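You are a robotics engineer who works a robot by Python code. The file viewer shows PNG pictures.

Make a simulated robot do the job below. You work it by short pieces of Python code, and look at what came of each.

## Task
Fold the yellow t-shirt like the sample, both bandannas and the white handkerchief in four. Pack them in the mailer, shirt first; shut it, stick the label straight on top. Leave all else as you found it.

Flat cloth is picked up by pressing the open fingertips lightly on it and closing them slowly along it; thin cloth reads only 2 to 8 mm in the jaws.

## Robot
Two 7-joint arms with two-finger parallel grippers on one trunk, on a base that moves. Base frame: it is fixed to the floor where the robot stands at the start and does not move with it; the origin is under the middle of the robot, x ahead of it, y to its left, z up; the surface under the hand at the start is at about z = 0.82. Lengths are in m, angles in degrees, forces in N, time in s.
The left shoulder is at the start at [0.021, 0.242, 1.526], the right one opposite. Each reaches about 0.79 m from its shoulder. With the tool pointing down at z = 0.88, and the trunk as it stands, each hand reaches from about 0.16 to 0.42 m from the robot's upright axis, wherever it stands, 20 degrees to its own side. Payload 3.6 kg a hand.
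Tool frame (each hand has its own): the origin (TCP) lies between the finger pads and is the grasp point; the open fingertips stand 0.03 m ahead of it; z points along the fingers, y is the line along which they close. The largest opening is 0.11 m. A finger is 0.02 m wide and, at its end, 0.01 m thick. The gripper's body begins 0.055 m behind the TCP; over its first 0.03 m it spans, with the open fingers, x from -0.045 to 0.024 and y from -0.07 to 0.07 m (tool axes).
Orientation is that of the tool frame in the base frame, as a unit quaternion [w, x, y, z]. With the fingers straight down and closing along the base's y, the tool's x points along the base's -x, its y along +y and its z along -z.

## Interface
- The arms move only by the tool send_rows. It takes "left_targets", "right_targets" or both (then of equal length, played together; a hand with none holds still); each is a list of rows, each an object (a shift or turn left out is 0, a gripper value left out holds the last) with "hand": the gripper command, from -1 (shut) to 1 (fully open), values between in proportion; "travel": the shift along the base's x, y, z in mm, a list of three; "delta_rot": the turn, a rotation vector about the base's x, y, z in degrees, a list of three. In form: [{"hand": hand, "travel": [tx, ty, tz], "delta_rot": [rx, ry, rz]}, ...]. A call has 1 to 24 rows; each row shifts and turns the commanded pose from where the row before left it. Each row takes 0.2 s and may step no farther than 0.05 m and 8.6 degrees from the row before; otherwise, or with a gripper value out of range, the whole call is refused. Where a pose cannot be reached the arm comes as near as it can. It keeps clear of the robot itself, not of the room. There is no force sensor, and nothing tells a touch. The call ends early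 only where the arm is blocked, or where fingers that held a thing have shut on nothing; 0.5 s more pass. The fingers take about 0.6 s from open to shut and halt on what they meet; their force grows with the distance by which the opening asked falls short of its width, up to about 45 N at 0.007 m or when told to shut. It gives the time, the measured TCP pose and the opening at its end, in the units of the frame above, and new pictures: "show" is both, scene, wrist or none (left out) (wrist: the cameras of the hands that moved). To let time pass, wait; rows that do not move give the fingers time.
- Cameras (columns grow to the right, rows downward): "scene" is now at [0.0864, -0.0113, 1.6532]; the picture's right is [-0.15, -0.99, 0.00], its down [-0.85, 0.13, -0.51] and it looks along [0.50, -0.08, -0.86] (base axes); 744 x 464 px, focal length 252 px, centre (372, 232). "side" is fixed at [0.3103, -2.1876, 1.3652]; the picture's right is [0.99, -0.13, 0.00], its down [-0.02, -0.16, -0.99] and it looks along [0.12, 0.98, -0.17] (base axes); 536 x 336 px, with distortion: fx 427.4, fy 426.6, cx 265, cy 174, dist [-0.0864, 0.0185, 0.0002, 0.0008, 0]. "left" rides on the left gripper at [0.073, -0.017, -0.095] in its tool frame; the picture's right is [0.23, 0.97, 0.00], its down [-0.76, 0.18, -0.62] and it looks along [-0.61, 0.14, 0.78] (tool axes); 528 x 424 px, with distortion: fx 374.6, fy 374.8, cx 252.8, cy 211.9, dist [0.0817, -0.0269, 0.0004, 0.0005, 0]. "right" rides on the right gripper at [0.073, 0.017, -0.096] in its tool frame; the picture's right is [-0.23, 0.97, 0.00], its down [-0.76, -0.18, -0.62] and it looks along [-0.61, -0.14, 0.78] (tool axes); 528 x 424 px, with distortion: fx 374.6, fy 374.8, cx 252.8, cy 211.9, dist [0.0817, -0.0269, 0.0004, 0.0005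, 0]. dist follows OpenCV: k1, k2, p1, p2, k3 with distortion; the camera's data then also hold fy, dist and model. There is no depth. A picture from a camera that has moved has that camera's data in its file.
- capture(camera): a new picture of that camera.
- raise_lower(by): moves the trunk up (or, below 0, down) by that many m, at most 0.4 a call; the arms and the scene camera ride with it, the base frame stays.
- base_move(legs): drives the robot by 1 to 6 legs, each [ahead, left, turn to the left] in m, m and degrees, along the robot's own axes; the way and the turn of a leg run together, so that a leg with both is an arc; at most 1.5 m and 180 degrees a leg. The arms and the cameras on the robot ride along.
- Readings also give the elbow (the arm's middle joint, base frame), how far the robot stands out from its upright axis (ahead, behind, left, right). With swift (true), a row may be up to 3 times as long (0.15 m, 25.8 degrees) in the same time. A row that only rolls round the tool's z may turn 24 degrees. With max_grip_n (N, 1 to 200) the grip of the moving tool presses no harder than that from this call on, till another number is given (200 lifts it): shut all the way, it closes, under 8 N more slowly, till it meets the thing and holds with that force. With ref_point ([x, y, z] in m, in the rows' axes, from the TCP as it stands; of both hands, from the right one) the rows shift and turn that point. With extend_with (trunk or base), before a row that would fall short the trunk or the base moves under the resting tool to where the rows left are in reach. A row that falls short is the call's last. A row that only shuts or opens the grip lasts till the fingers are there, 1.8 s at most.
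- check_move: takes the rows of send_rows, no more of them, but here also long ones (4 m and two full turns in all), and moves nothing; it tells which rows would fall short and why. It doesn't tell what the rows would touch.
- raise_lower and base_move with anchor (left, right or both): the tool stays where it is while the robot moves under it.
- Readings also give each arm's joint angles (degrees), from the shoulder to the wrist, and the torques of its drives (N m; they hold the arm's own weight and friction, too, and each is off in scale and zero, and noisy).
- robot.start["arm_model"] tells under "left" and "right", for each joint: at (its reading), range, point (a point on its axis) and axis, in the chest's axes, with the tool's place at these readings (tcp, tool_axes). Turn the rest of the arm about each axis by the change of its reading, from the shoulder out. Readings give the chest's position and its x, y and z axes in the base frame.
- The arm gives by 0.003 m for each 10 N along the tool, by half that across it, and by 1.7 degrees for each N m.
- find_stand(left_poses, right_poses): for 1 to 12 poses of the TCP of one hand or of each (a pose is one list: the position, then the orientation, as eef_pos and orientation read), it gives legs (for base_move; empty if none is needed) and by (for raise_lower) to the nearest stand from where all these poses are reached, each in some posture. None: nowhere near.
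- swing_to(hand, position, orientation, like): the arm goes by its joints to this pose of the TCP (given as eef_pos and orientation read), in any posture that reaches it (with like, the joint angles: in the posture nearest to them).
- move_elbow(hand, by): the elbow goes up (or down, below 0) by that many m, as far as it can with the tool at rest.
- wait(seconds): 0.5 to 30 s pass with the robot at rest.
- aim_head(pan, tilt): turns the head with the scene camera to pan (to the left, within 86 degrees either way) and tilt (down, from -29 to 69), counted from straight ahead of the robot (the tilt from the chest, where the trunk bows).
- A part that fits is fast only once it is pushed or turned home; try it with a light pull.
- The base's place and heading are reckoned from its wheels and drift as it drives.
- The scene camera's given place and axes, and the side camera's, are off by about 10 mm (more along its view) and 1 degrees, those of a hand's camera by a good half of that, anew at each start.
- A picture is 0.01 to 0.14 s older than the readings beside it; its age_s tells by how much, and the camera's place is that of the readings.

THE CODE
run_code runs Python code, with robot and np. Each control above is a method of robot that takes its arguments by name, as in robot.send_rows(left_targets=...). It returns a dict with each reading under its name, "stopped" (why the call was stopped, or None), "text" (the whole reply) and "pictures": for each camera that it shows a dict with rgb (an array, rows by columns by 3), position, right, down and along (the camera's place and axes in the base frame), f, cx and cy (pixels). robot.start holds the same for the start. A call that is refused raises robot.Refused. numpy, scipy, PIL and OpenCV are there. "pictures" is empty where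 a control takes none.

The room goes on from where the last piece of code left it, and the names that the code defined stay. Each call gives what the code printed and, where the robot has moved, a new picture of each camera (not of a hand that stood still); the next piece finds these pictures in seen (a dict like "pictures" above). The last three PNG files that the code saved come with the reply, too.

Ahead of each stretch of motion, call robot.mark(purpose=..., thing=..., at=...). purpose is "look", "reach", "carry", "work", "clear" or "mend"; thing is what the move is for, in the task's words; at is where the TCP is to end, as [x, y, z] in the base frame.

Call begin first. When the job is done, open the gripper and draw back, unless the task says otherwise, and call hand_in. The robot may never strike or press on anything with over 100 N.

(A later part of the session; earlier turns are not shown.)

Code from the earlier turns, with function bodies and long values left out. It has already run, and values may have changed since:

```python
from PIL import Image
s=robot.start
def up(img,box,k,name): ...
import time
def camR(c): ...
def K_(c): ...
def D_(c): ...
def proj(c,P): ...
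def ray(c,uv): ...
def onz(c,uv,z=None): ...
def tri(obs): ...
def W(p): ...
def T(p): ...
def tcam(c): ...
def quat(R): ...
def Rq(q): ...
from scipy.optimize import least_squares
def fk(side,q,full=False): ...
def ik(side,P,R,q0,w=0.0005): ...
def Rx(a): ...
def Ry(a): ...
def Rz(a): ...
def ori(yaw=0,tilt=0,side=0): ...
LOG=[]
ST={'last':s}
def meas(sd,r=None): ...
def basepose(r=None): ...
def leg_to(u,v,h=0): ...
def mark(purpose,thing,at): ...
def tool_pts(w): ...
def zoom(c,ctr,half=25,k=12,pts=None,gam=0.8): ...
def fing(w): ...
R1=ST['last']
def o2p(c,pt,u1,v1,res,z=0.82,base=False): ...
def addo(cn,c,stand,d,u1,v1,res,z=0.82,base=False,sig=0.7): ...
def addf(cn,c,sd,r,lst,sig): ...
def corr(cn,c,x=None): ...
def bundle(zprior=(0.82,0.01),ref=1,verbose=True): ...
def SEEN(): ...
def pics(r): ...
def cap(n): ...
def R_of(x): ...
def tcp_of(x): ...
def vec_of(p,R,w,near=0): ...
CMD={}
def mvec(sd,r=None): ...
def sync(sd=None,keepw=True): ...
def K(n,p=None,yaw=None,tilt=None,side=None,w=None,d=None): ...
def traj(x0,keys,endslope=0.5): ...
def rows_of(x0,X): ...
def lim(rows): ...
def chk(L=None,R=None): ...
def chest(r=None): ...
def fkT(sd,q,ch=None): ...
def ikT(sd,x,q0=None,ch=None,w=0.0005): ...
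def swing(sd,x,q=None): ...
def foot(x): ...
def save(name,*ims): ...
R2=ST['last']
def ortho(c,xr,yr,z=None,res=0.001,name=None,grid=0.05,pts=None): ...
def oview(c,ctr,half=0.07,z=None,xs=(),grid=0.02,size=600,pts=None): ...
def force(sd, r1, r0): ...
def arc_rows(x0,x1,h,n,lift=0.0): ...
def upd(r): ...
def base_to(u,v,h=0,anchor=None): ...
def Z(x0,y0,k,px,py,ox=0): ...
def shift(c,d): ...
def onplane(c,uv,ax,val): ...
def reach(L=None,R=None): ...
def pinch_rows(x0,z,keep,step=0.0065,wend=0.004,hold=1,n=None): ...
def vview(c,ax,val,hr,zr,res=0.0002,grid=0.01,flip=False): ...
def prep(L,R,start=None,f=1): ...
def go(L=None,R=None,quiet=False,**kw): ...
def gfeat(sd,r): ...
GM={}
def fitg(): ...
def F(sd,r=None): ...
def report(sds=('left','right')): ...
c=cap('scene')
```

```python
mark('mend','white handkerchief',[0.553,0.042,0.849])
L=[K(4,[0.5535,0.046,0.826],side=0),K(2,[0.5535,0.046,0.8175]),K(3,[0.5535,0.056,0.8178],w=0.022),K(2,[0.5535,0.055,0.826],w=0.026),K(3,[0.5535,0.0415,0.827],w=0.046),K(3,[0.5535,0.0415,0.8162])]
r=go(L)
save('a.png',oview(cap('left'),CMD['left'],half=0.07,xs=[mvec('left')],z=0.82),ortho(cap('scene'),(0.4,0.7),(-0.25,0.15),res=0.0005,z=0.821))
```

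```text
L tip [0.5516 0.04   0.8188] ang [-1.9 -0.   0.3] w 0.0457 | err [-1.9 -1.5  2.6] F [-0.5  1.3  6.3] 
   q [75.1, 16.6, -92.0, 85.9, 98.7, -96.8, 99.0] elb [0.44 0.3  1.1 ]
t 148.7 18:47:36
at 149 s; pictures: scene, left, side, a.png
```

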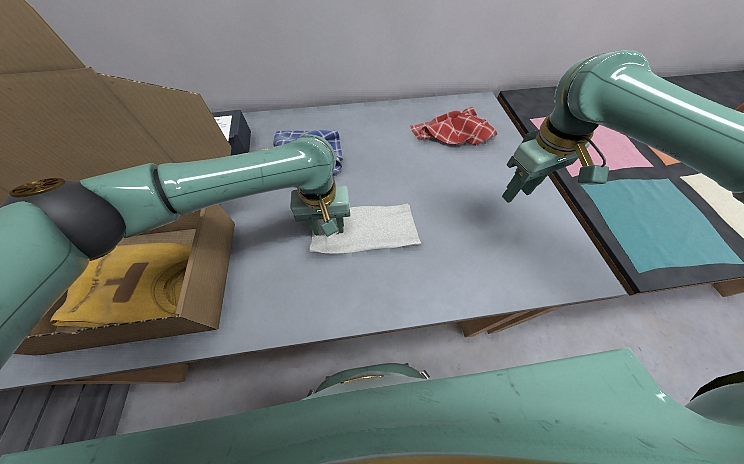

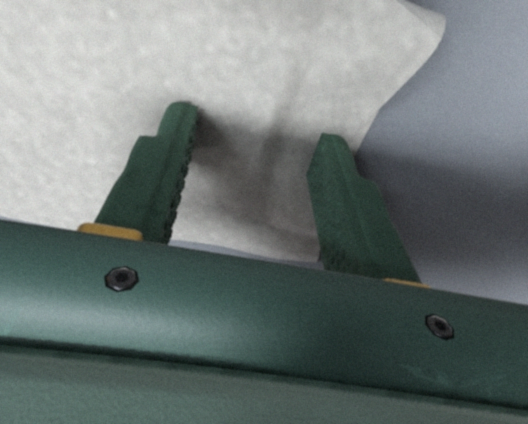

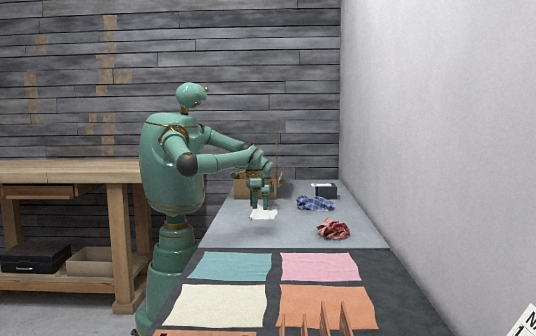

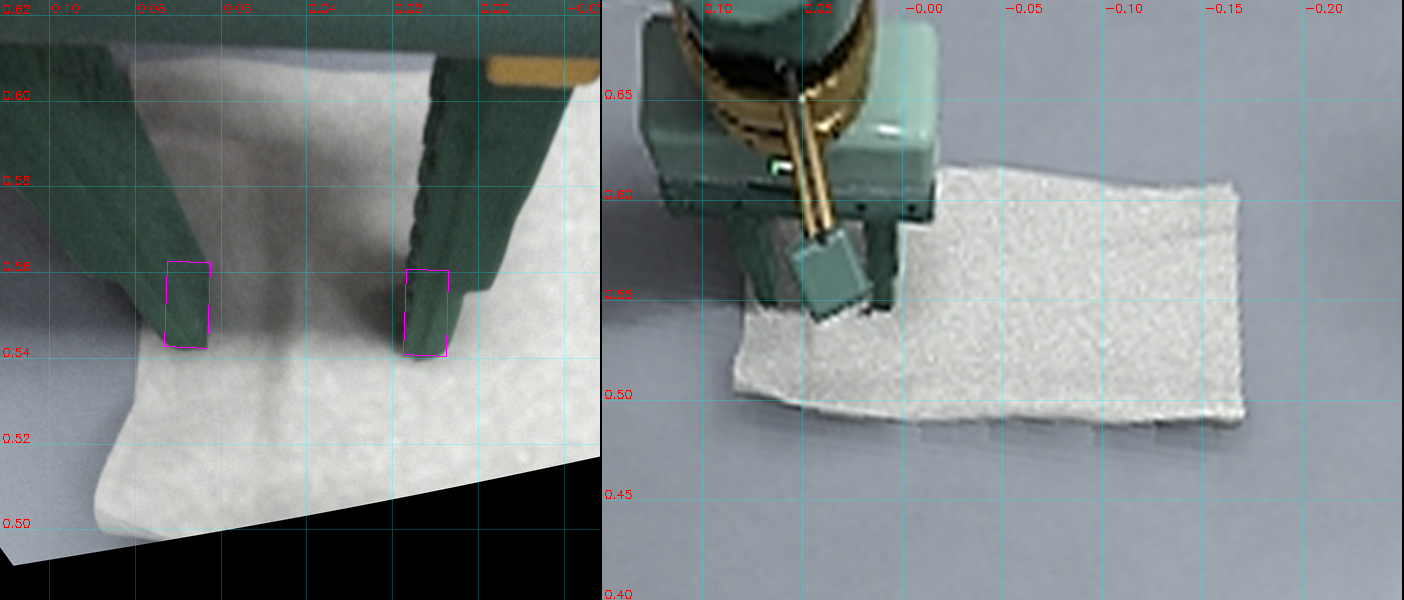

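```python
x=CMD['left'].copy(); x[5]=0.8
r=go(pinch_rows(x,0.8160,[0,-1,0]))
save('a.png',zoom(cap('left'),(255,120),half=100,k=3),ortho(cap('scene'),(0.4,0.7),(-0.25,0.15),res=0.0005,z=0.821))
```

```text
L tip [0.5516 0.0196 0.8186] ang [-2.1  0.1  1. ] w 0.0022 | err [-1.2 -0.9  2.6] F [ 1.1 -0.1  5.6] 
   q [75.4, 12.7, -92.6, 82.9, 99.0, -97.7, 100.3] elb [0.44 0.28 1.1 ]
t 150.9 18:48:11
at 151 s; pictures: scene, left, side, a.png
```

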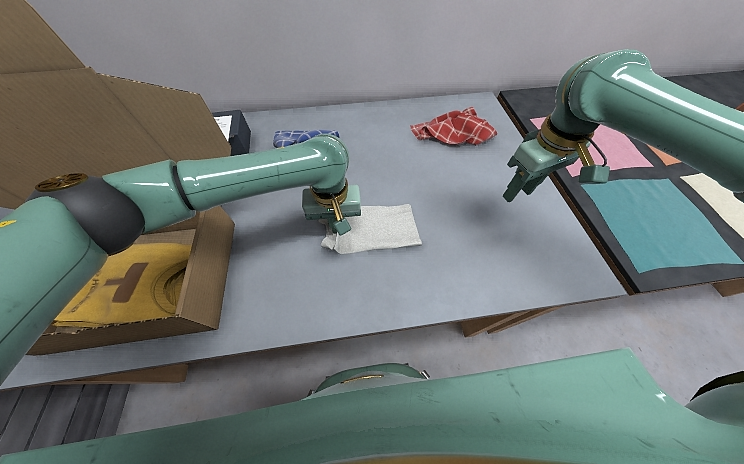

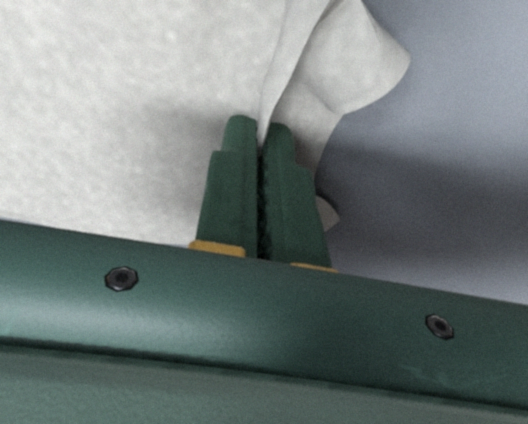

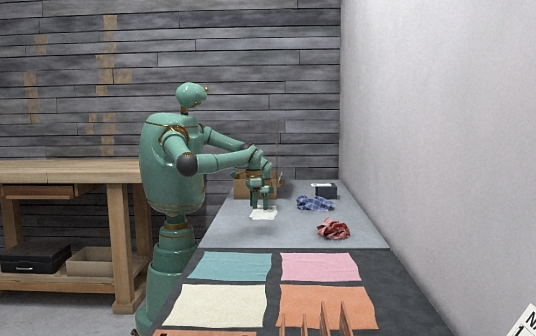

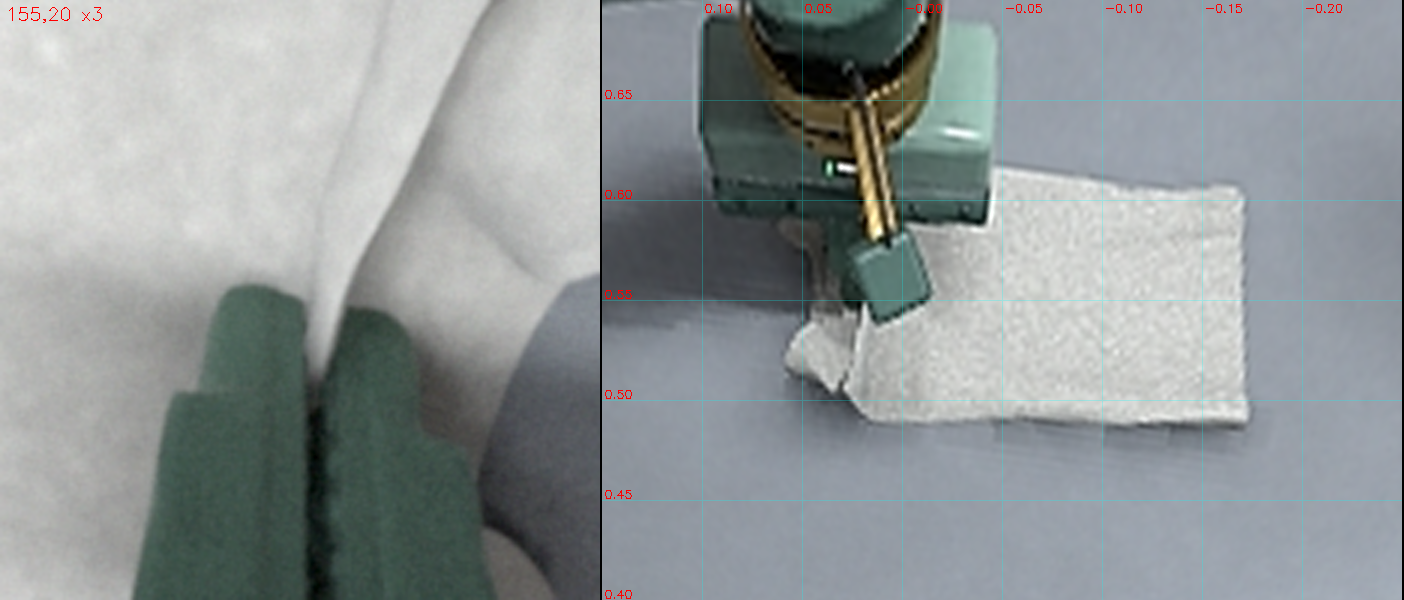

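```python
mark('work','white handkerchief',[0.543,-0.102,0.862])
XL=arc_rows(CMD['left'],[0.5435,-0.101,0.831,-2,0,10,0],0.05,12)
r=go(XL[:6])
save('a.png',zoom(cap('left'),(255,120),half=150,k=2),zoom(cap('side'),(262,208),half=30,k=10),zoom(cap('scene'),(370,225),half=75,k=4))
```

```text
L tip [ 0.5468 -0.0416  0.8749] ang [-2.   0.1  5.4] w 0.0022 | err [-1.4 -1.3  1.4] F [0.2 0.4 1.3] 
   q [83.4, 0.3, -94.1, 76.1, 110.0, -106.7, 109.2] elb [0.45 0.21 1.14]
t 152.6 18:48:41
at 153 s; pictures: scene, left, side, a.png
```

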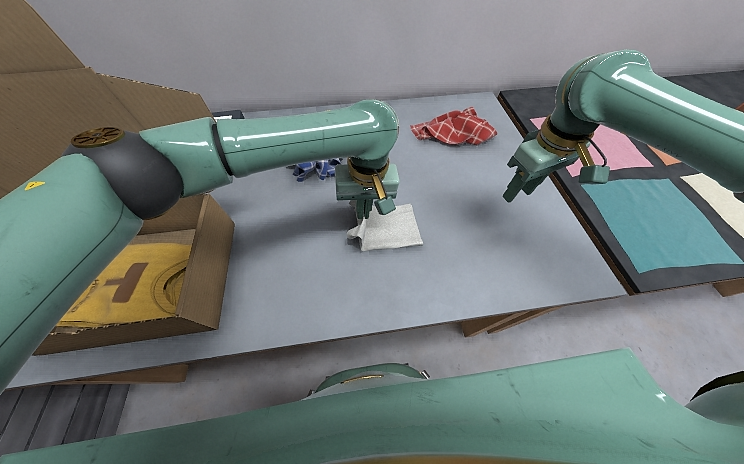

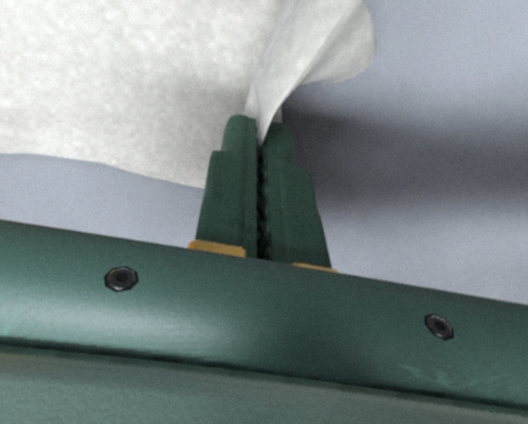

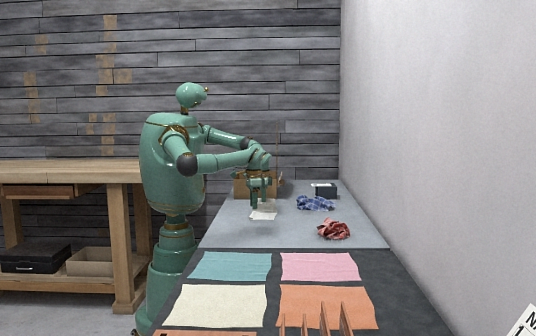

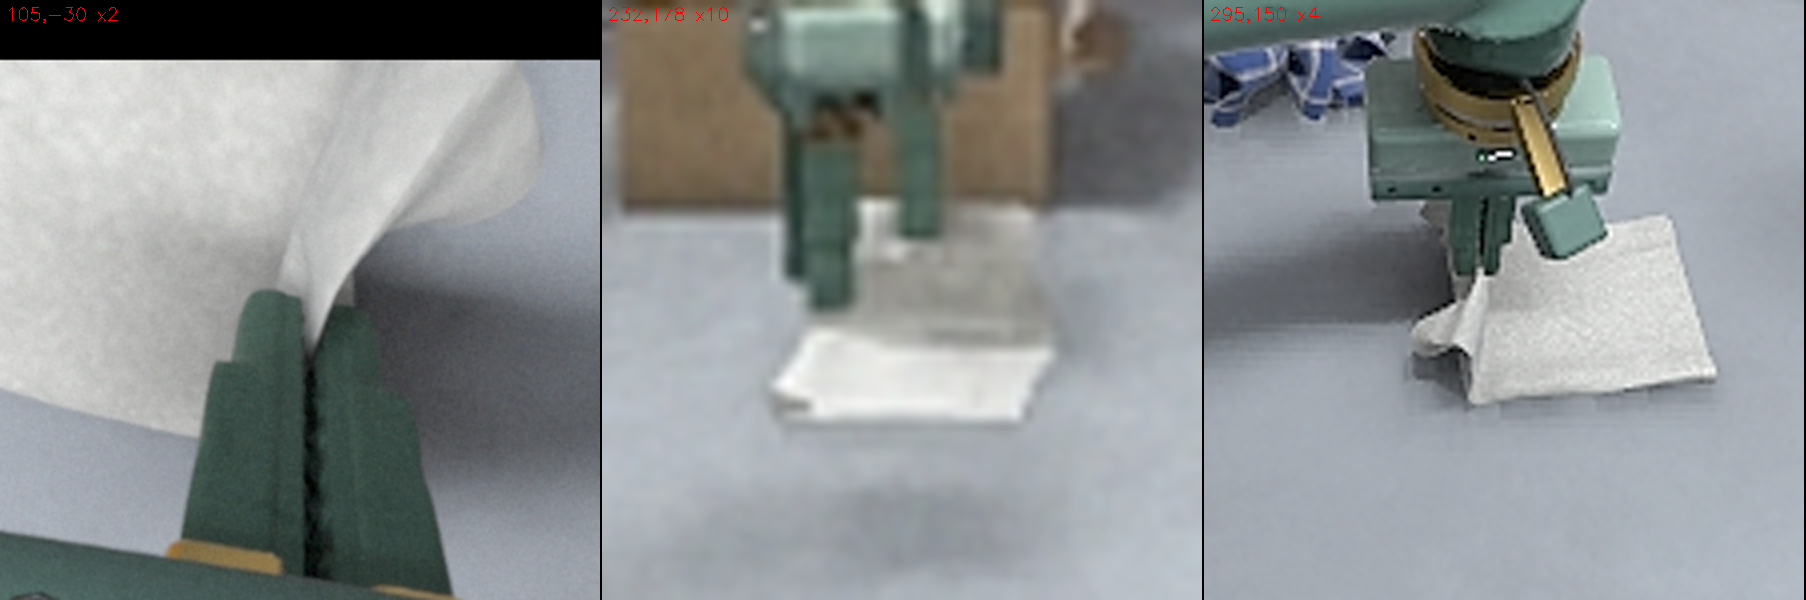

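```python
r=go(XL[6:])
save('a.png',oview(cap('left'),[0.55,-0.1],half=0.09,xs=[mvec('left')],z=0.822),ortho(cap('scene'),(0.45,0.65),(-0.22,0.02),res=0.00033,z=0.823))
```

```text
L tip [ 0.542  -0.103   0.8321] ang [-1.9 -0.1 10. ] w 0.0022 | err [-1.5 -2.   1.1] F [-0.6  0.6  0.7] 
   q [78.1, -17.4, -96.8, 51.1, 106.4, -105.8, 103.2] elb [0.42 0.12 1.12]
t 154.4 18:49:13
at 154 s; pictures: scene, left, side, a.png
```

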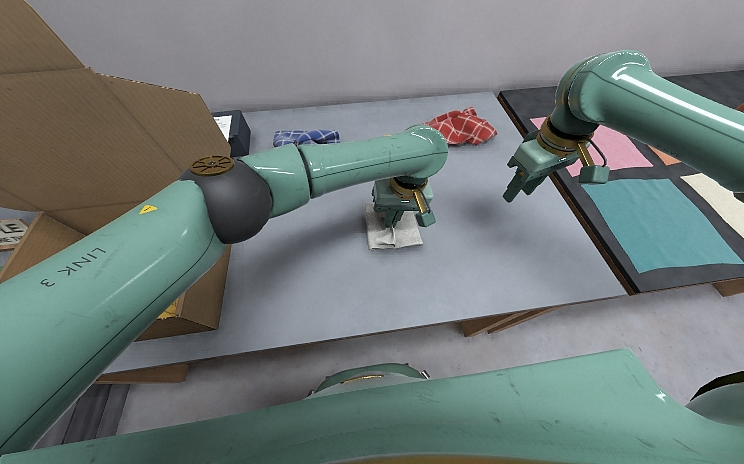

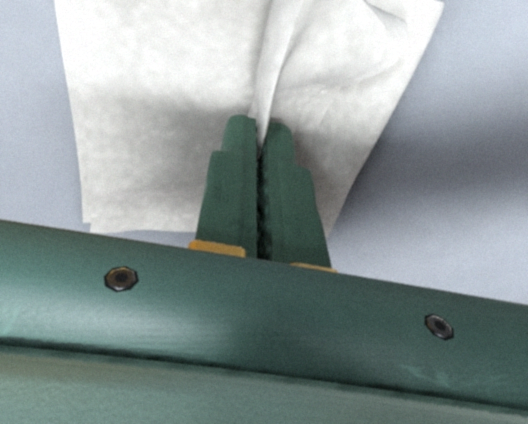

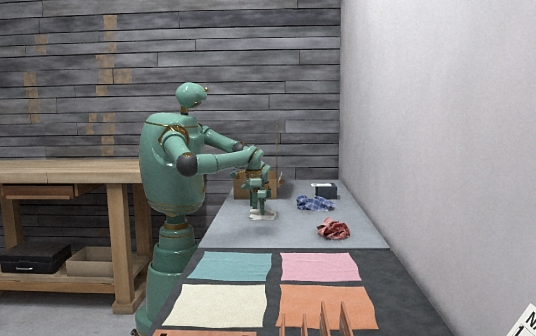

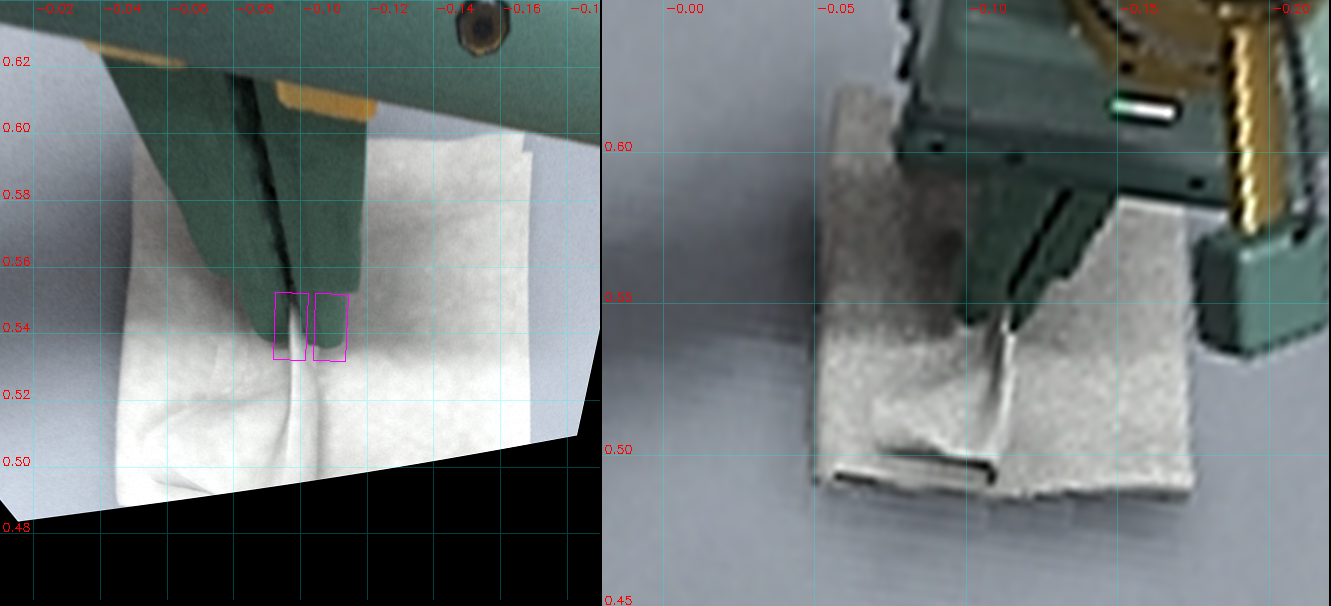

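```python
L=[K(3,[0.5435,-0.103,0.840],side=-3,w=0.058),K(2,[0.5435,-0.107,0.8335],side=-9),K(8,[0.543,-0.203,0.830],side=-13,w=0.03),K(3,[0.543,-0.185,0.87],side=-12),K(6,[0.548,-0.045,0.875],side=0,w=0.044)]
print(reach(L))
r=go(L)
save('a.png',oview(cap('left'),[0.55,-0.1],half=0.09,xs=[mvec('left')],z=0.822),ortho(cap('scene'),(0.45,0.65),(-0.22,0.02),res=0.00033,z=0.823))
```

```text
every row is in reach
L tip [ 0.5463 -0.047   0.876 ] ang [-1.9 -0.1 -0. ] w 0.0454 | err [-1.7 -2.   1. ] F [ 0.3 -0.4 -0.6] 
   q [80.9, 3.3, -90.3, 79.2, 107.0, -103.7, 107.2] elb [0.45 0.23 1.13]
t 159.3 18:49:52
at 159 s; pictures: scene, left, side, a.png
```

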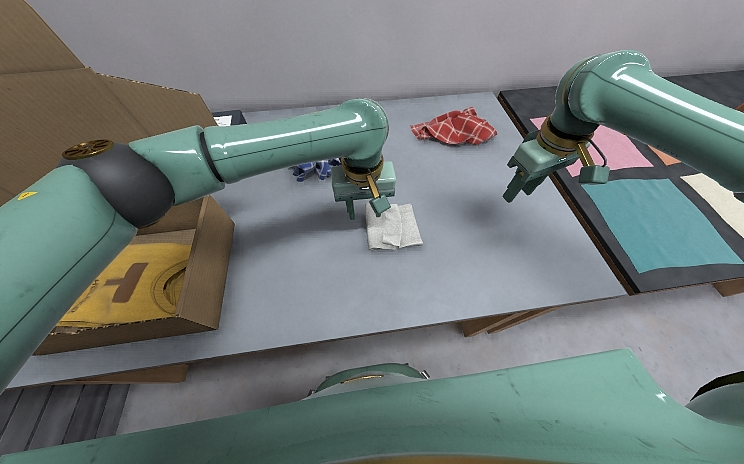

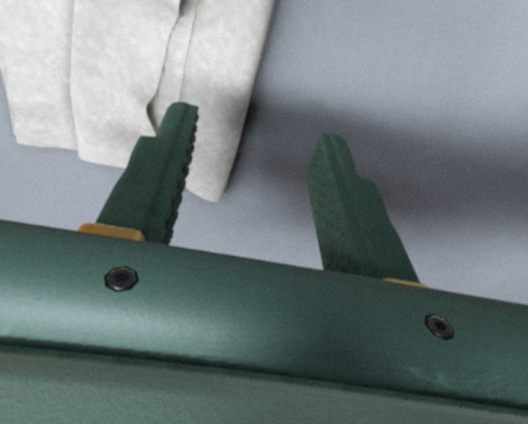

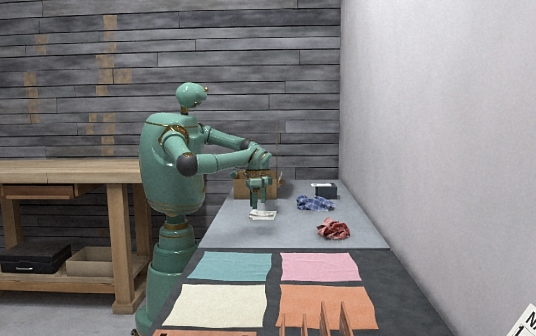

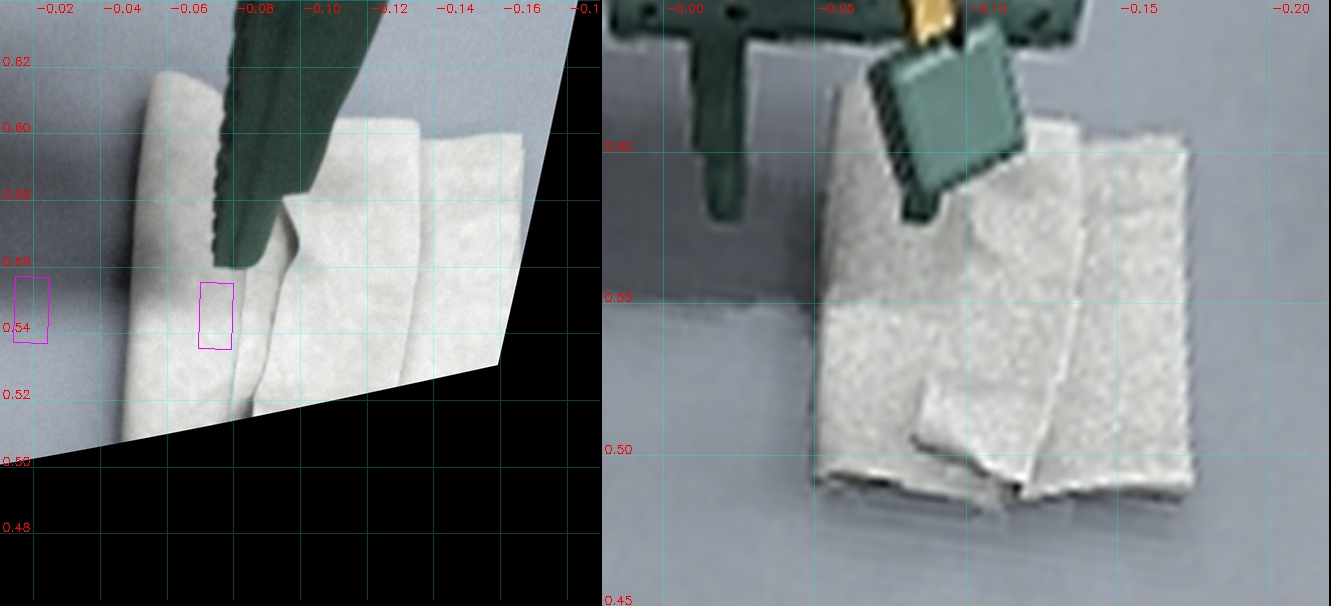

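```python
mark('mend','white handkerchief',[0.547,-0.064,0.857])
L=[K(9,[0.53,0.13,0.90],w=0.04)]
R=[K(14,[0.547,-0.066,0.85],yaw=87,tilt=0,side=0,w=0.052),K(4,[0.547,-0.061,0.8268])]
r=go(L,R)
save('a.png',oview(cap('right'),[0.55,-0.1],half=0.09,xs=[mvec('right')],z=0.827),zoom(cap('right'),(264,150),half=200,k=2))
```

```text
L tip [0.5285 0.1288 0.9007] ang [-1.9 -0.   0.1] w 0.0392 | err [-1.5 -1.2  0.7] F [0.1 0.5 0.6] 
   q [83.3, 35.3, -89.9, 107.5, 109.4, -104.0, 103.5] elb [0.42 0.39 1.15]
R tip [ 0.5458 -0.062   0.8263] ang [86.7 -0.   0.3] w 0.0508 | err [-1.2 -1.  -0.5] F [-0.2 -0.   1.2] 
   q [57.3, 16.0, -66.6, 89.6, 93.5, -121.5, 17.7] elb [ 0.39 -0.31  1.02]
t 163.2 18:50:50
at 163 s; pictures: scene, right, left, side, a.png
```

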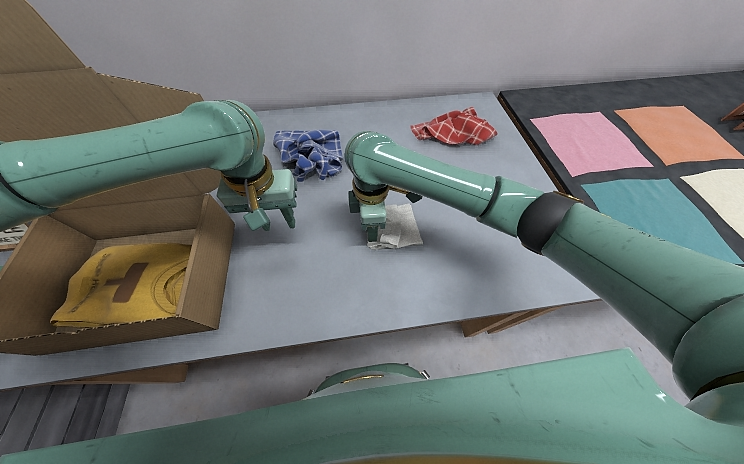

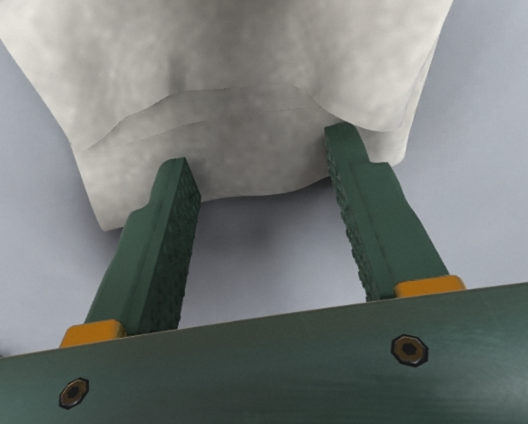

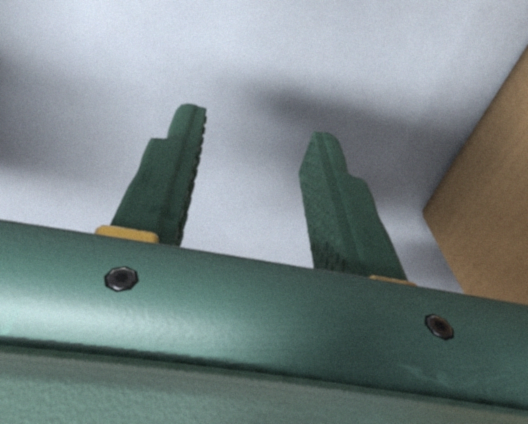

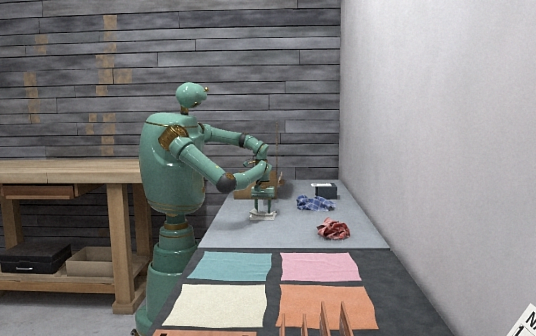

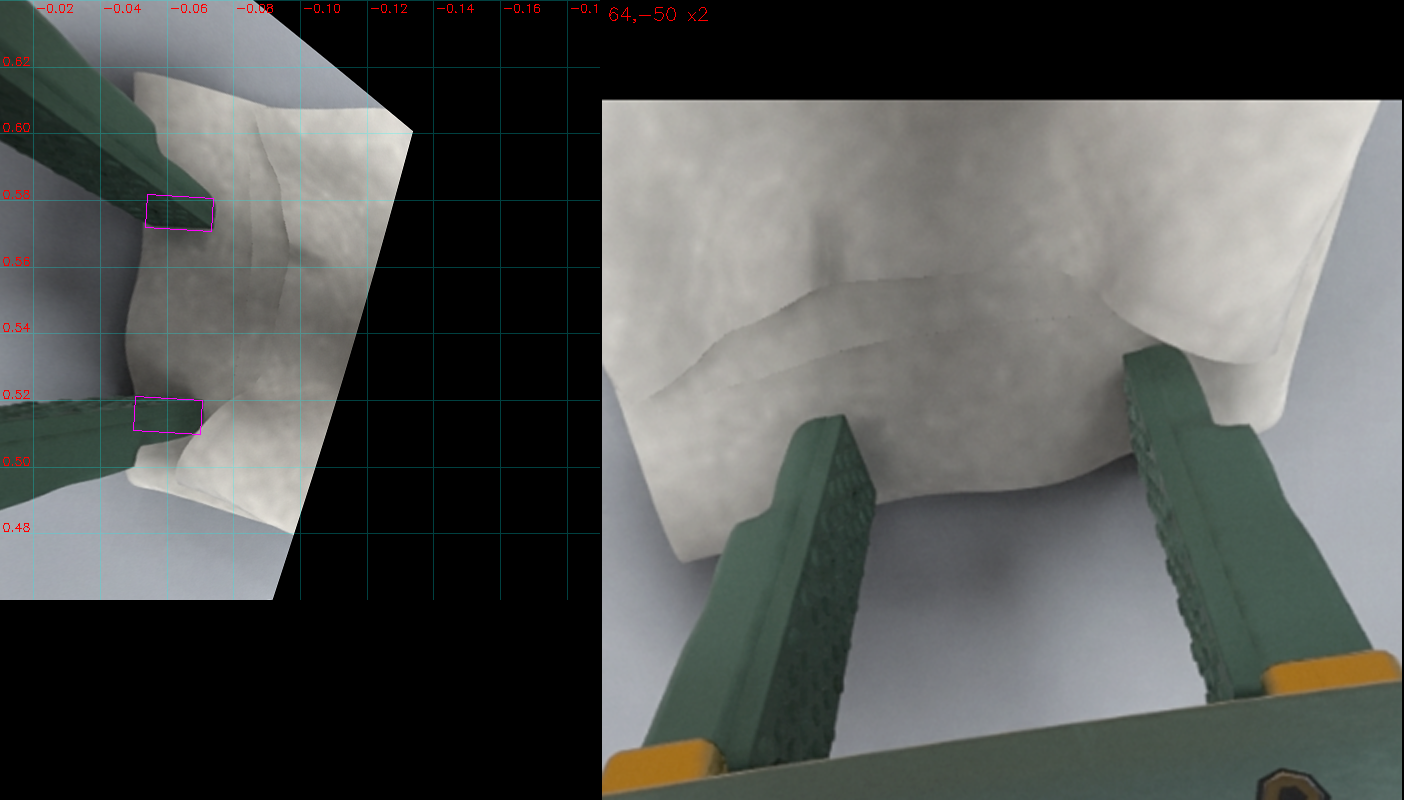

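```python
r=go(None,[K(7,[0.546,-0.112,0.8274])])
save('a.png',zoom(cap('right'),(264,150),half=200,k=2),ortho(cap('scene'),(0.45,0.65),(-0.24,0.0),res=0.0003,z=0.823))
```

```text
R tip [ 0.5452 -0.1134  0.8265] ang [87.2 -0.   0.3] w 0.0508 | err [-0.8 -1.4 -0.9] F [-0.4 -0.3  0.8] 
   q [55.0, 23.9, -63.7, 95.0, 94.5, -121.5, 13.9] elb [ 0.38 -0.35  1.02]
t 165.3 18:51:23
at 165 s; pictures: scene, right, side, a.png
```

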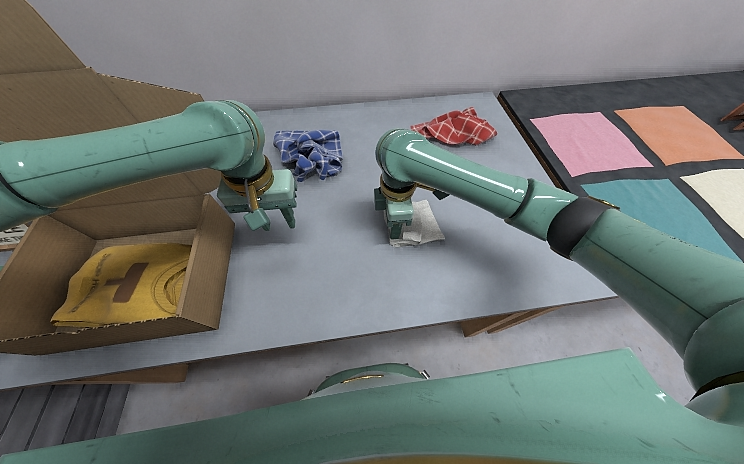

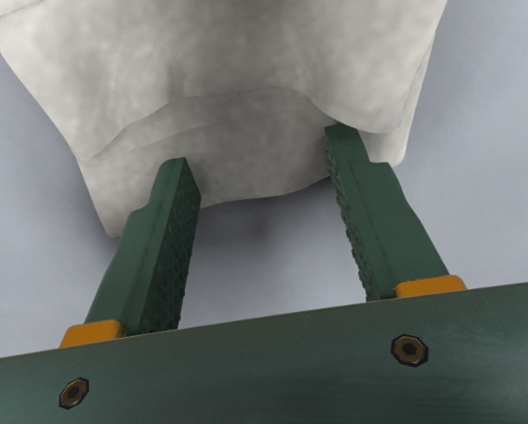

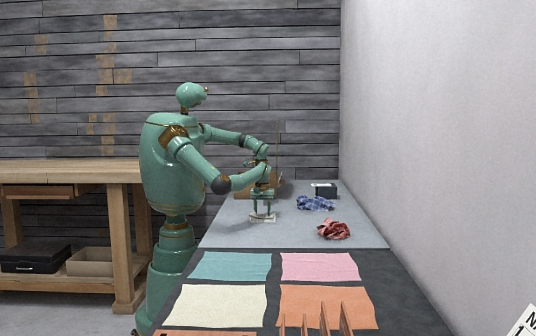

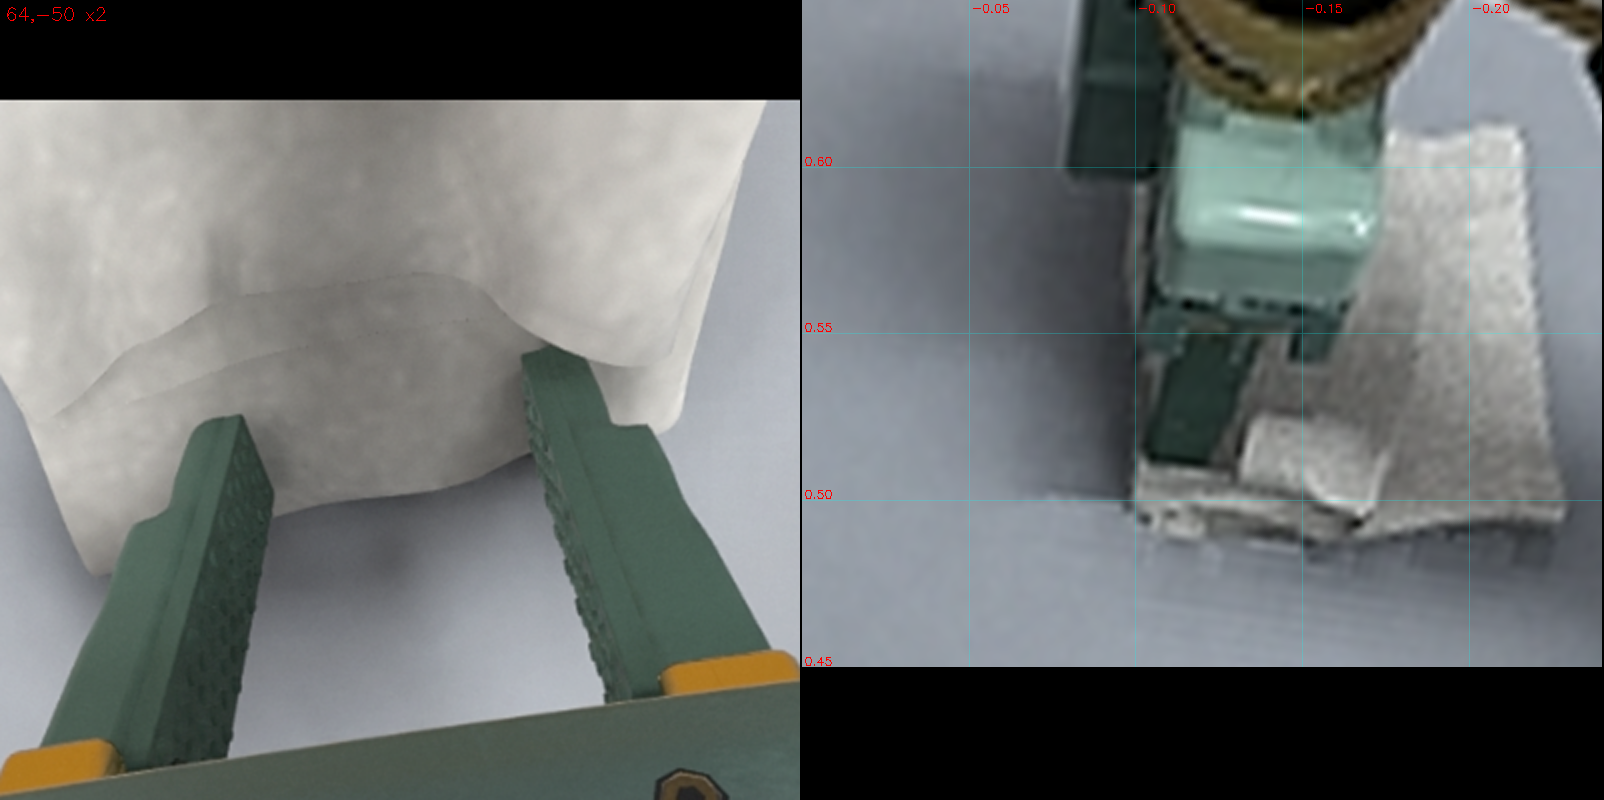

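```python
mark('reach','white handkerchief',[0.553,-0.105,0.85])
R=[K(3,[0.545,-0.115,0.865]),K(9,[0.50,-0.37,0.92],yaw=60,w=0.04)]
L=[K(4),K(9,[0.551,-0.098,0.848],yaw=0,side=0.8,w=0.032)]
r=go(L,R)
save('a.png',oview(cap('left'),[0.55,-0.14],half=0.09,xs=[mvec('left')],z=0.823),ortho(cap('scene'),(0.45,0.65),(-0.27,-0.03),res=0.00033,z=0.823))
```

```text
L tip [ 0.5494 -0.1001  0.8486] ang [-0.  -0.1  0.9] w 0.0331 | err [-1.6 -2.1  0.6] F [ 0.3  0.2 -0.4] 
   q [78.5, -8.9, -92.2, 62.4, 103.9, -100.0, 103.7] elb [0.44 0.16 1.12]
R tip [ 0.4989 -0.3719  0.9199] ang [60.2  0.1  0.2] w 0.0410 | err [-1.1 -1.9 -0.1] F [ 0.4  0.  -1.1] 
   q [50.9, 68.9, -48.9, 113.6, 112.8, -114.1, 15.8] elb [ 0.26 -0.53  1.13]
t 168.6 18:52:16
at 169 s; pictures: scene, right, left, side, a.png
```

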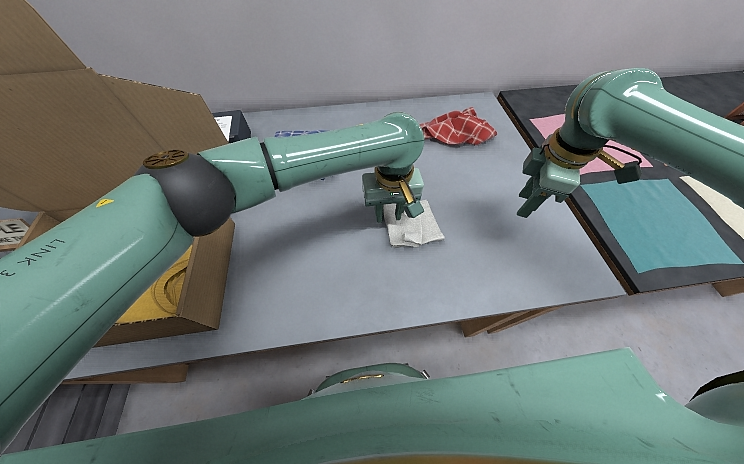

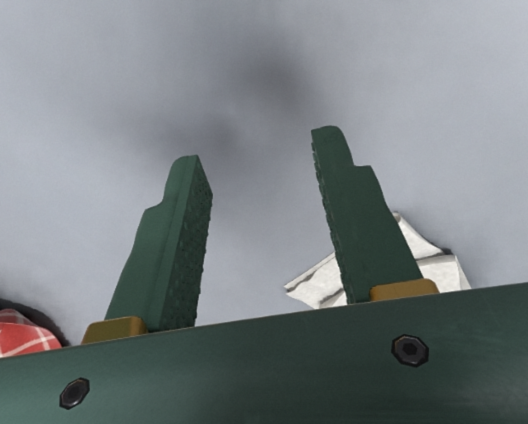

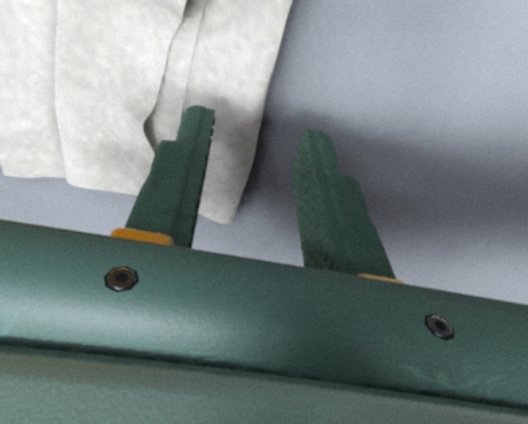

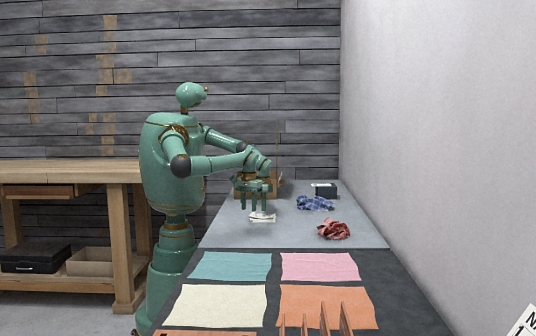

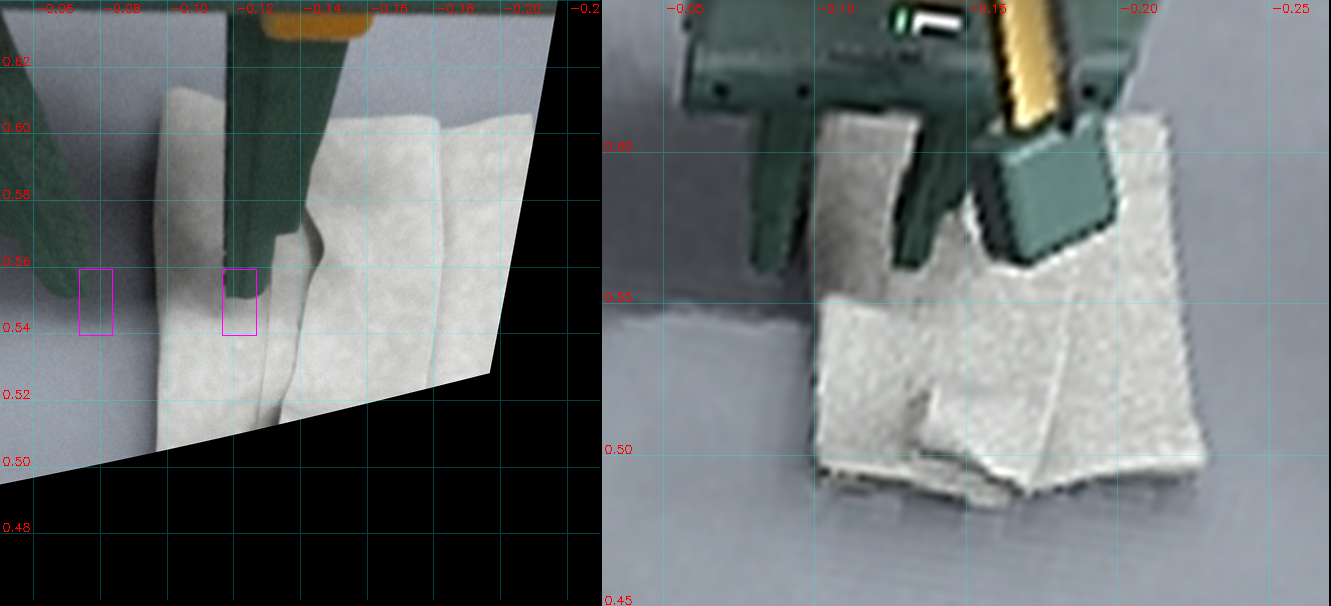

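```python
A=traj(CMD['left'],[K(3,[0.552,-0.0985,0.828],w=0.03),K(2,[0.552,-0.1,0.8185])])
r=go(np.vstack([A,pinch_rows(A[-1],0.8183,[0,-1,0])]))
save('a.png',zoom(cap('left'),(255,120),half=120,k=3))
```

```text
L tip [ 0.5507 -0.1152  0.8203] ang [-0.1 -0.1  0.8] w 0.0018 | err [-1.3 -2.2  2. ] F [ 0.  -0.6  5. ] 
   q [75.0, -13.4, -92.6, 53.7, 99.9, -96.3, 98.6] elb [0.43 0.14 1.1 ]
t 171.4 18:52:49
at 171 s; pictures: scene, left, side, a.png
```

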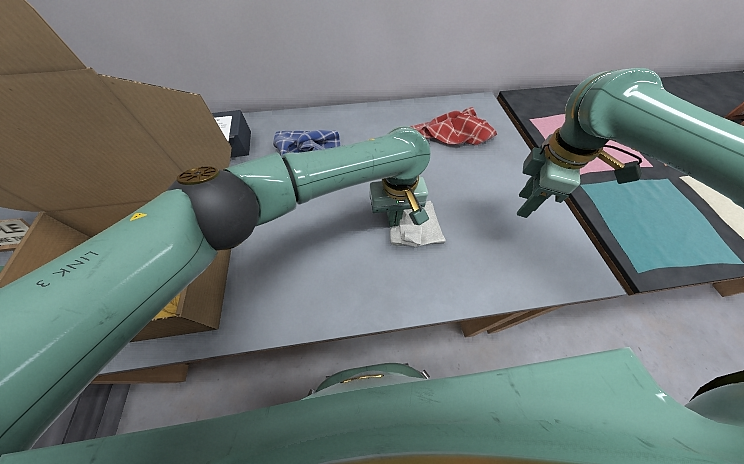

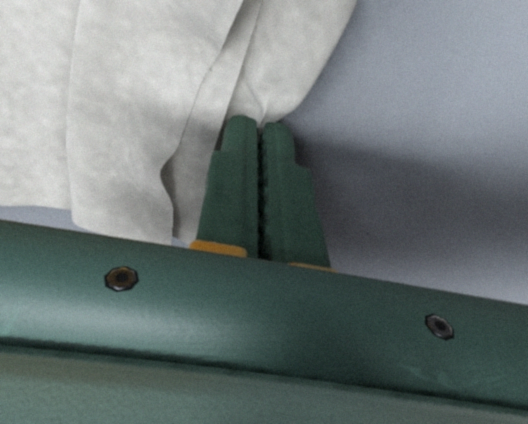

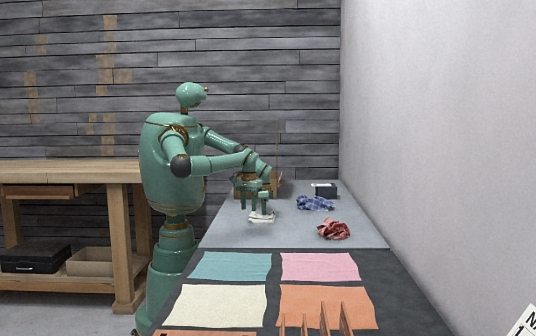

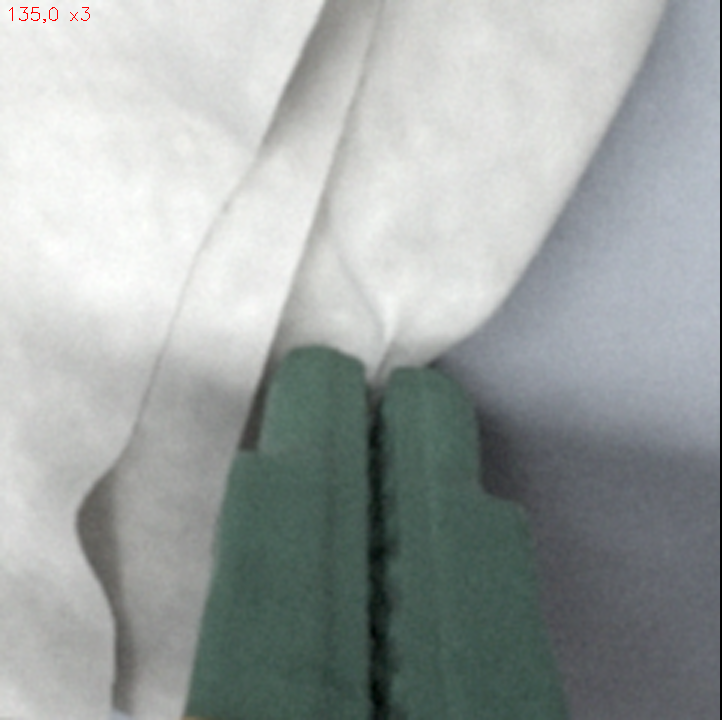

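```python
mark('carry','white handkerchief',[0.48,0.42,0.9])
r=go([K(5,[0.55,-0.125,0.90]),K(8,[0.50,-0.03,1.01],side=-5)])
save('a.png',zoom(cap('scene'),(340,230),half=90,k=4),zoom(cap('side'),(250,185),half=36,k=10),zoom(cap('right'),(300,210),half=180,k=2))
```

```text
L tip [ 0.4984 -0.0321  1.0107] ang [ 0.1  0.1 -4.9] w 0.0018 | err [-1.6 -2.1  0.7] F [0.5 0.2 0.4] 
   q [94.6, 11.9, -84.4, 100.9, 124.2, -110.4, 124.7] elb [0.46 0.27 1.2 ]
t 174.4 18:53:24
at 176 s; pictures: scene, left, side
```

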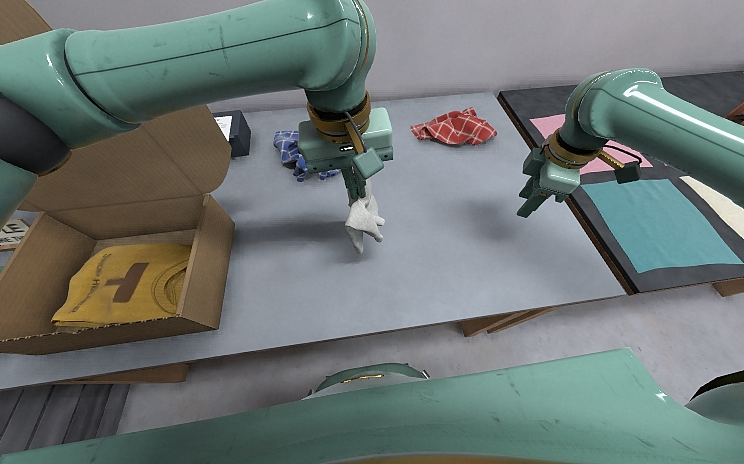

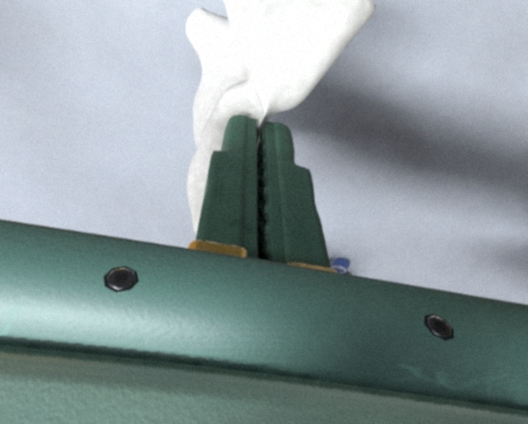

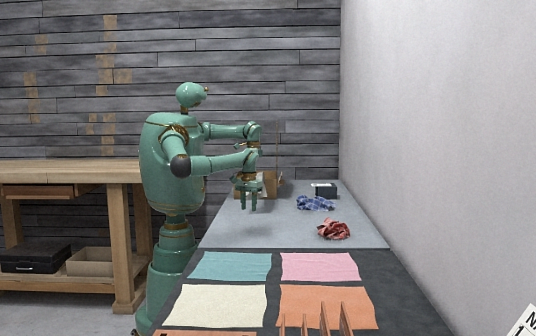

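```python
SS=SEEN(); cr=cap('right')
save('z1.png',zoom(SS['scene'],(365,220),half=45,k=9),zoom(SS['left'],(260,120),half=135,k=3))
Image.fromarray(cr['rgb']).save('z2.png')
```

```text
at 176 s; pictures: z1.png, z2.png
```

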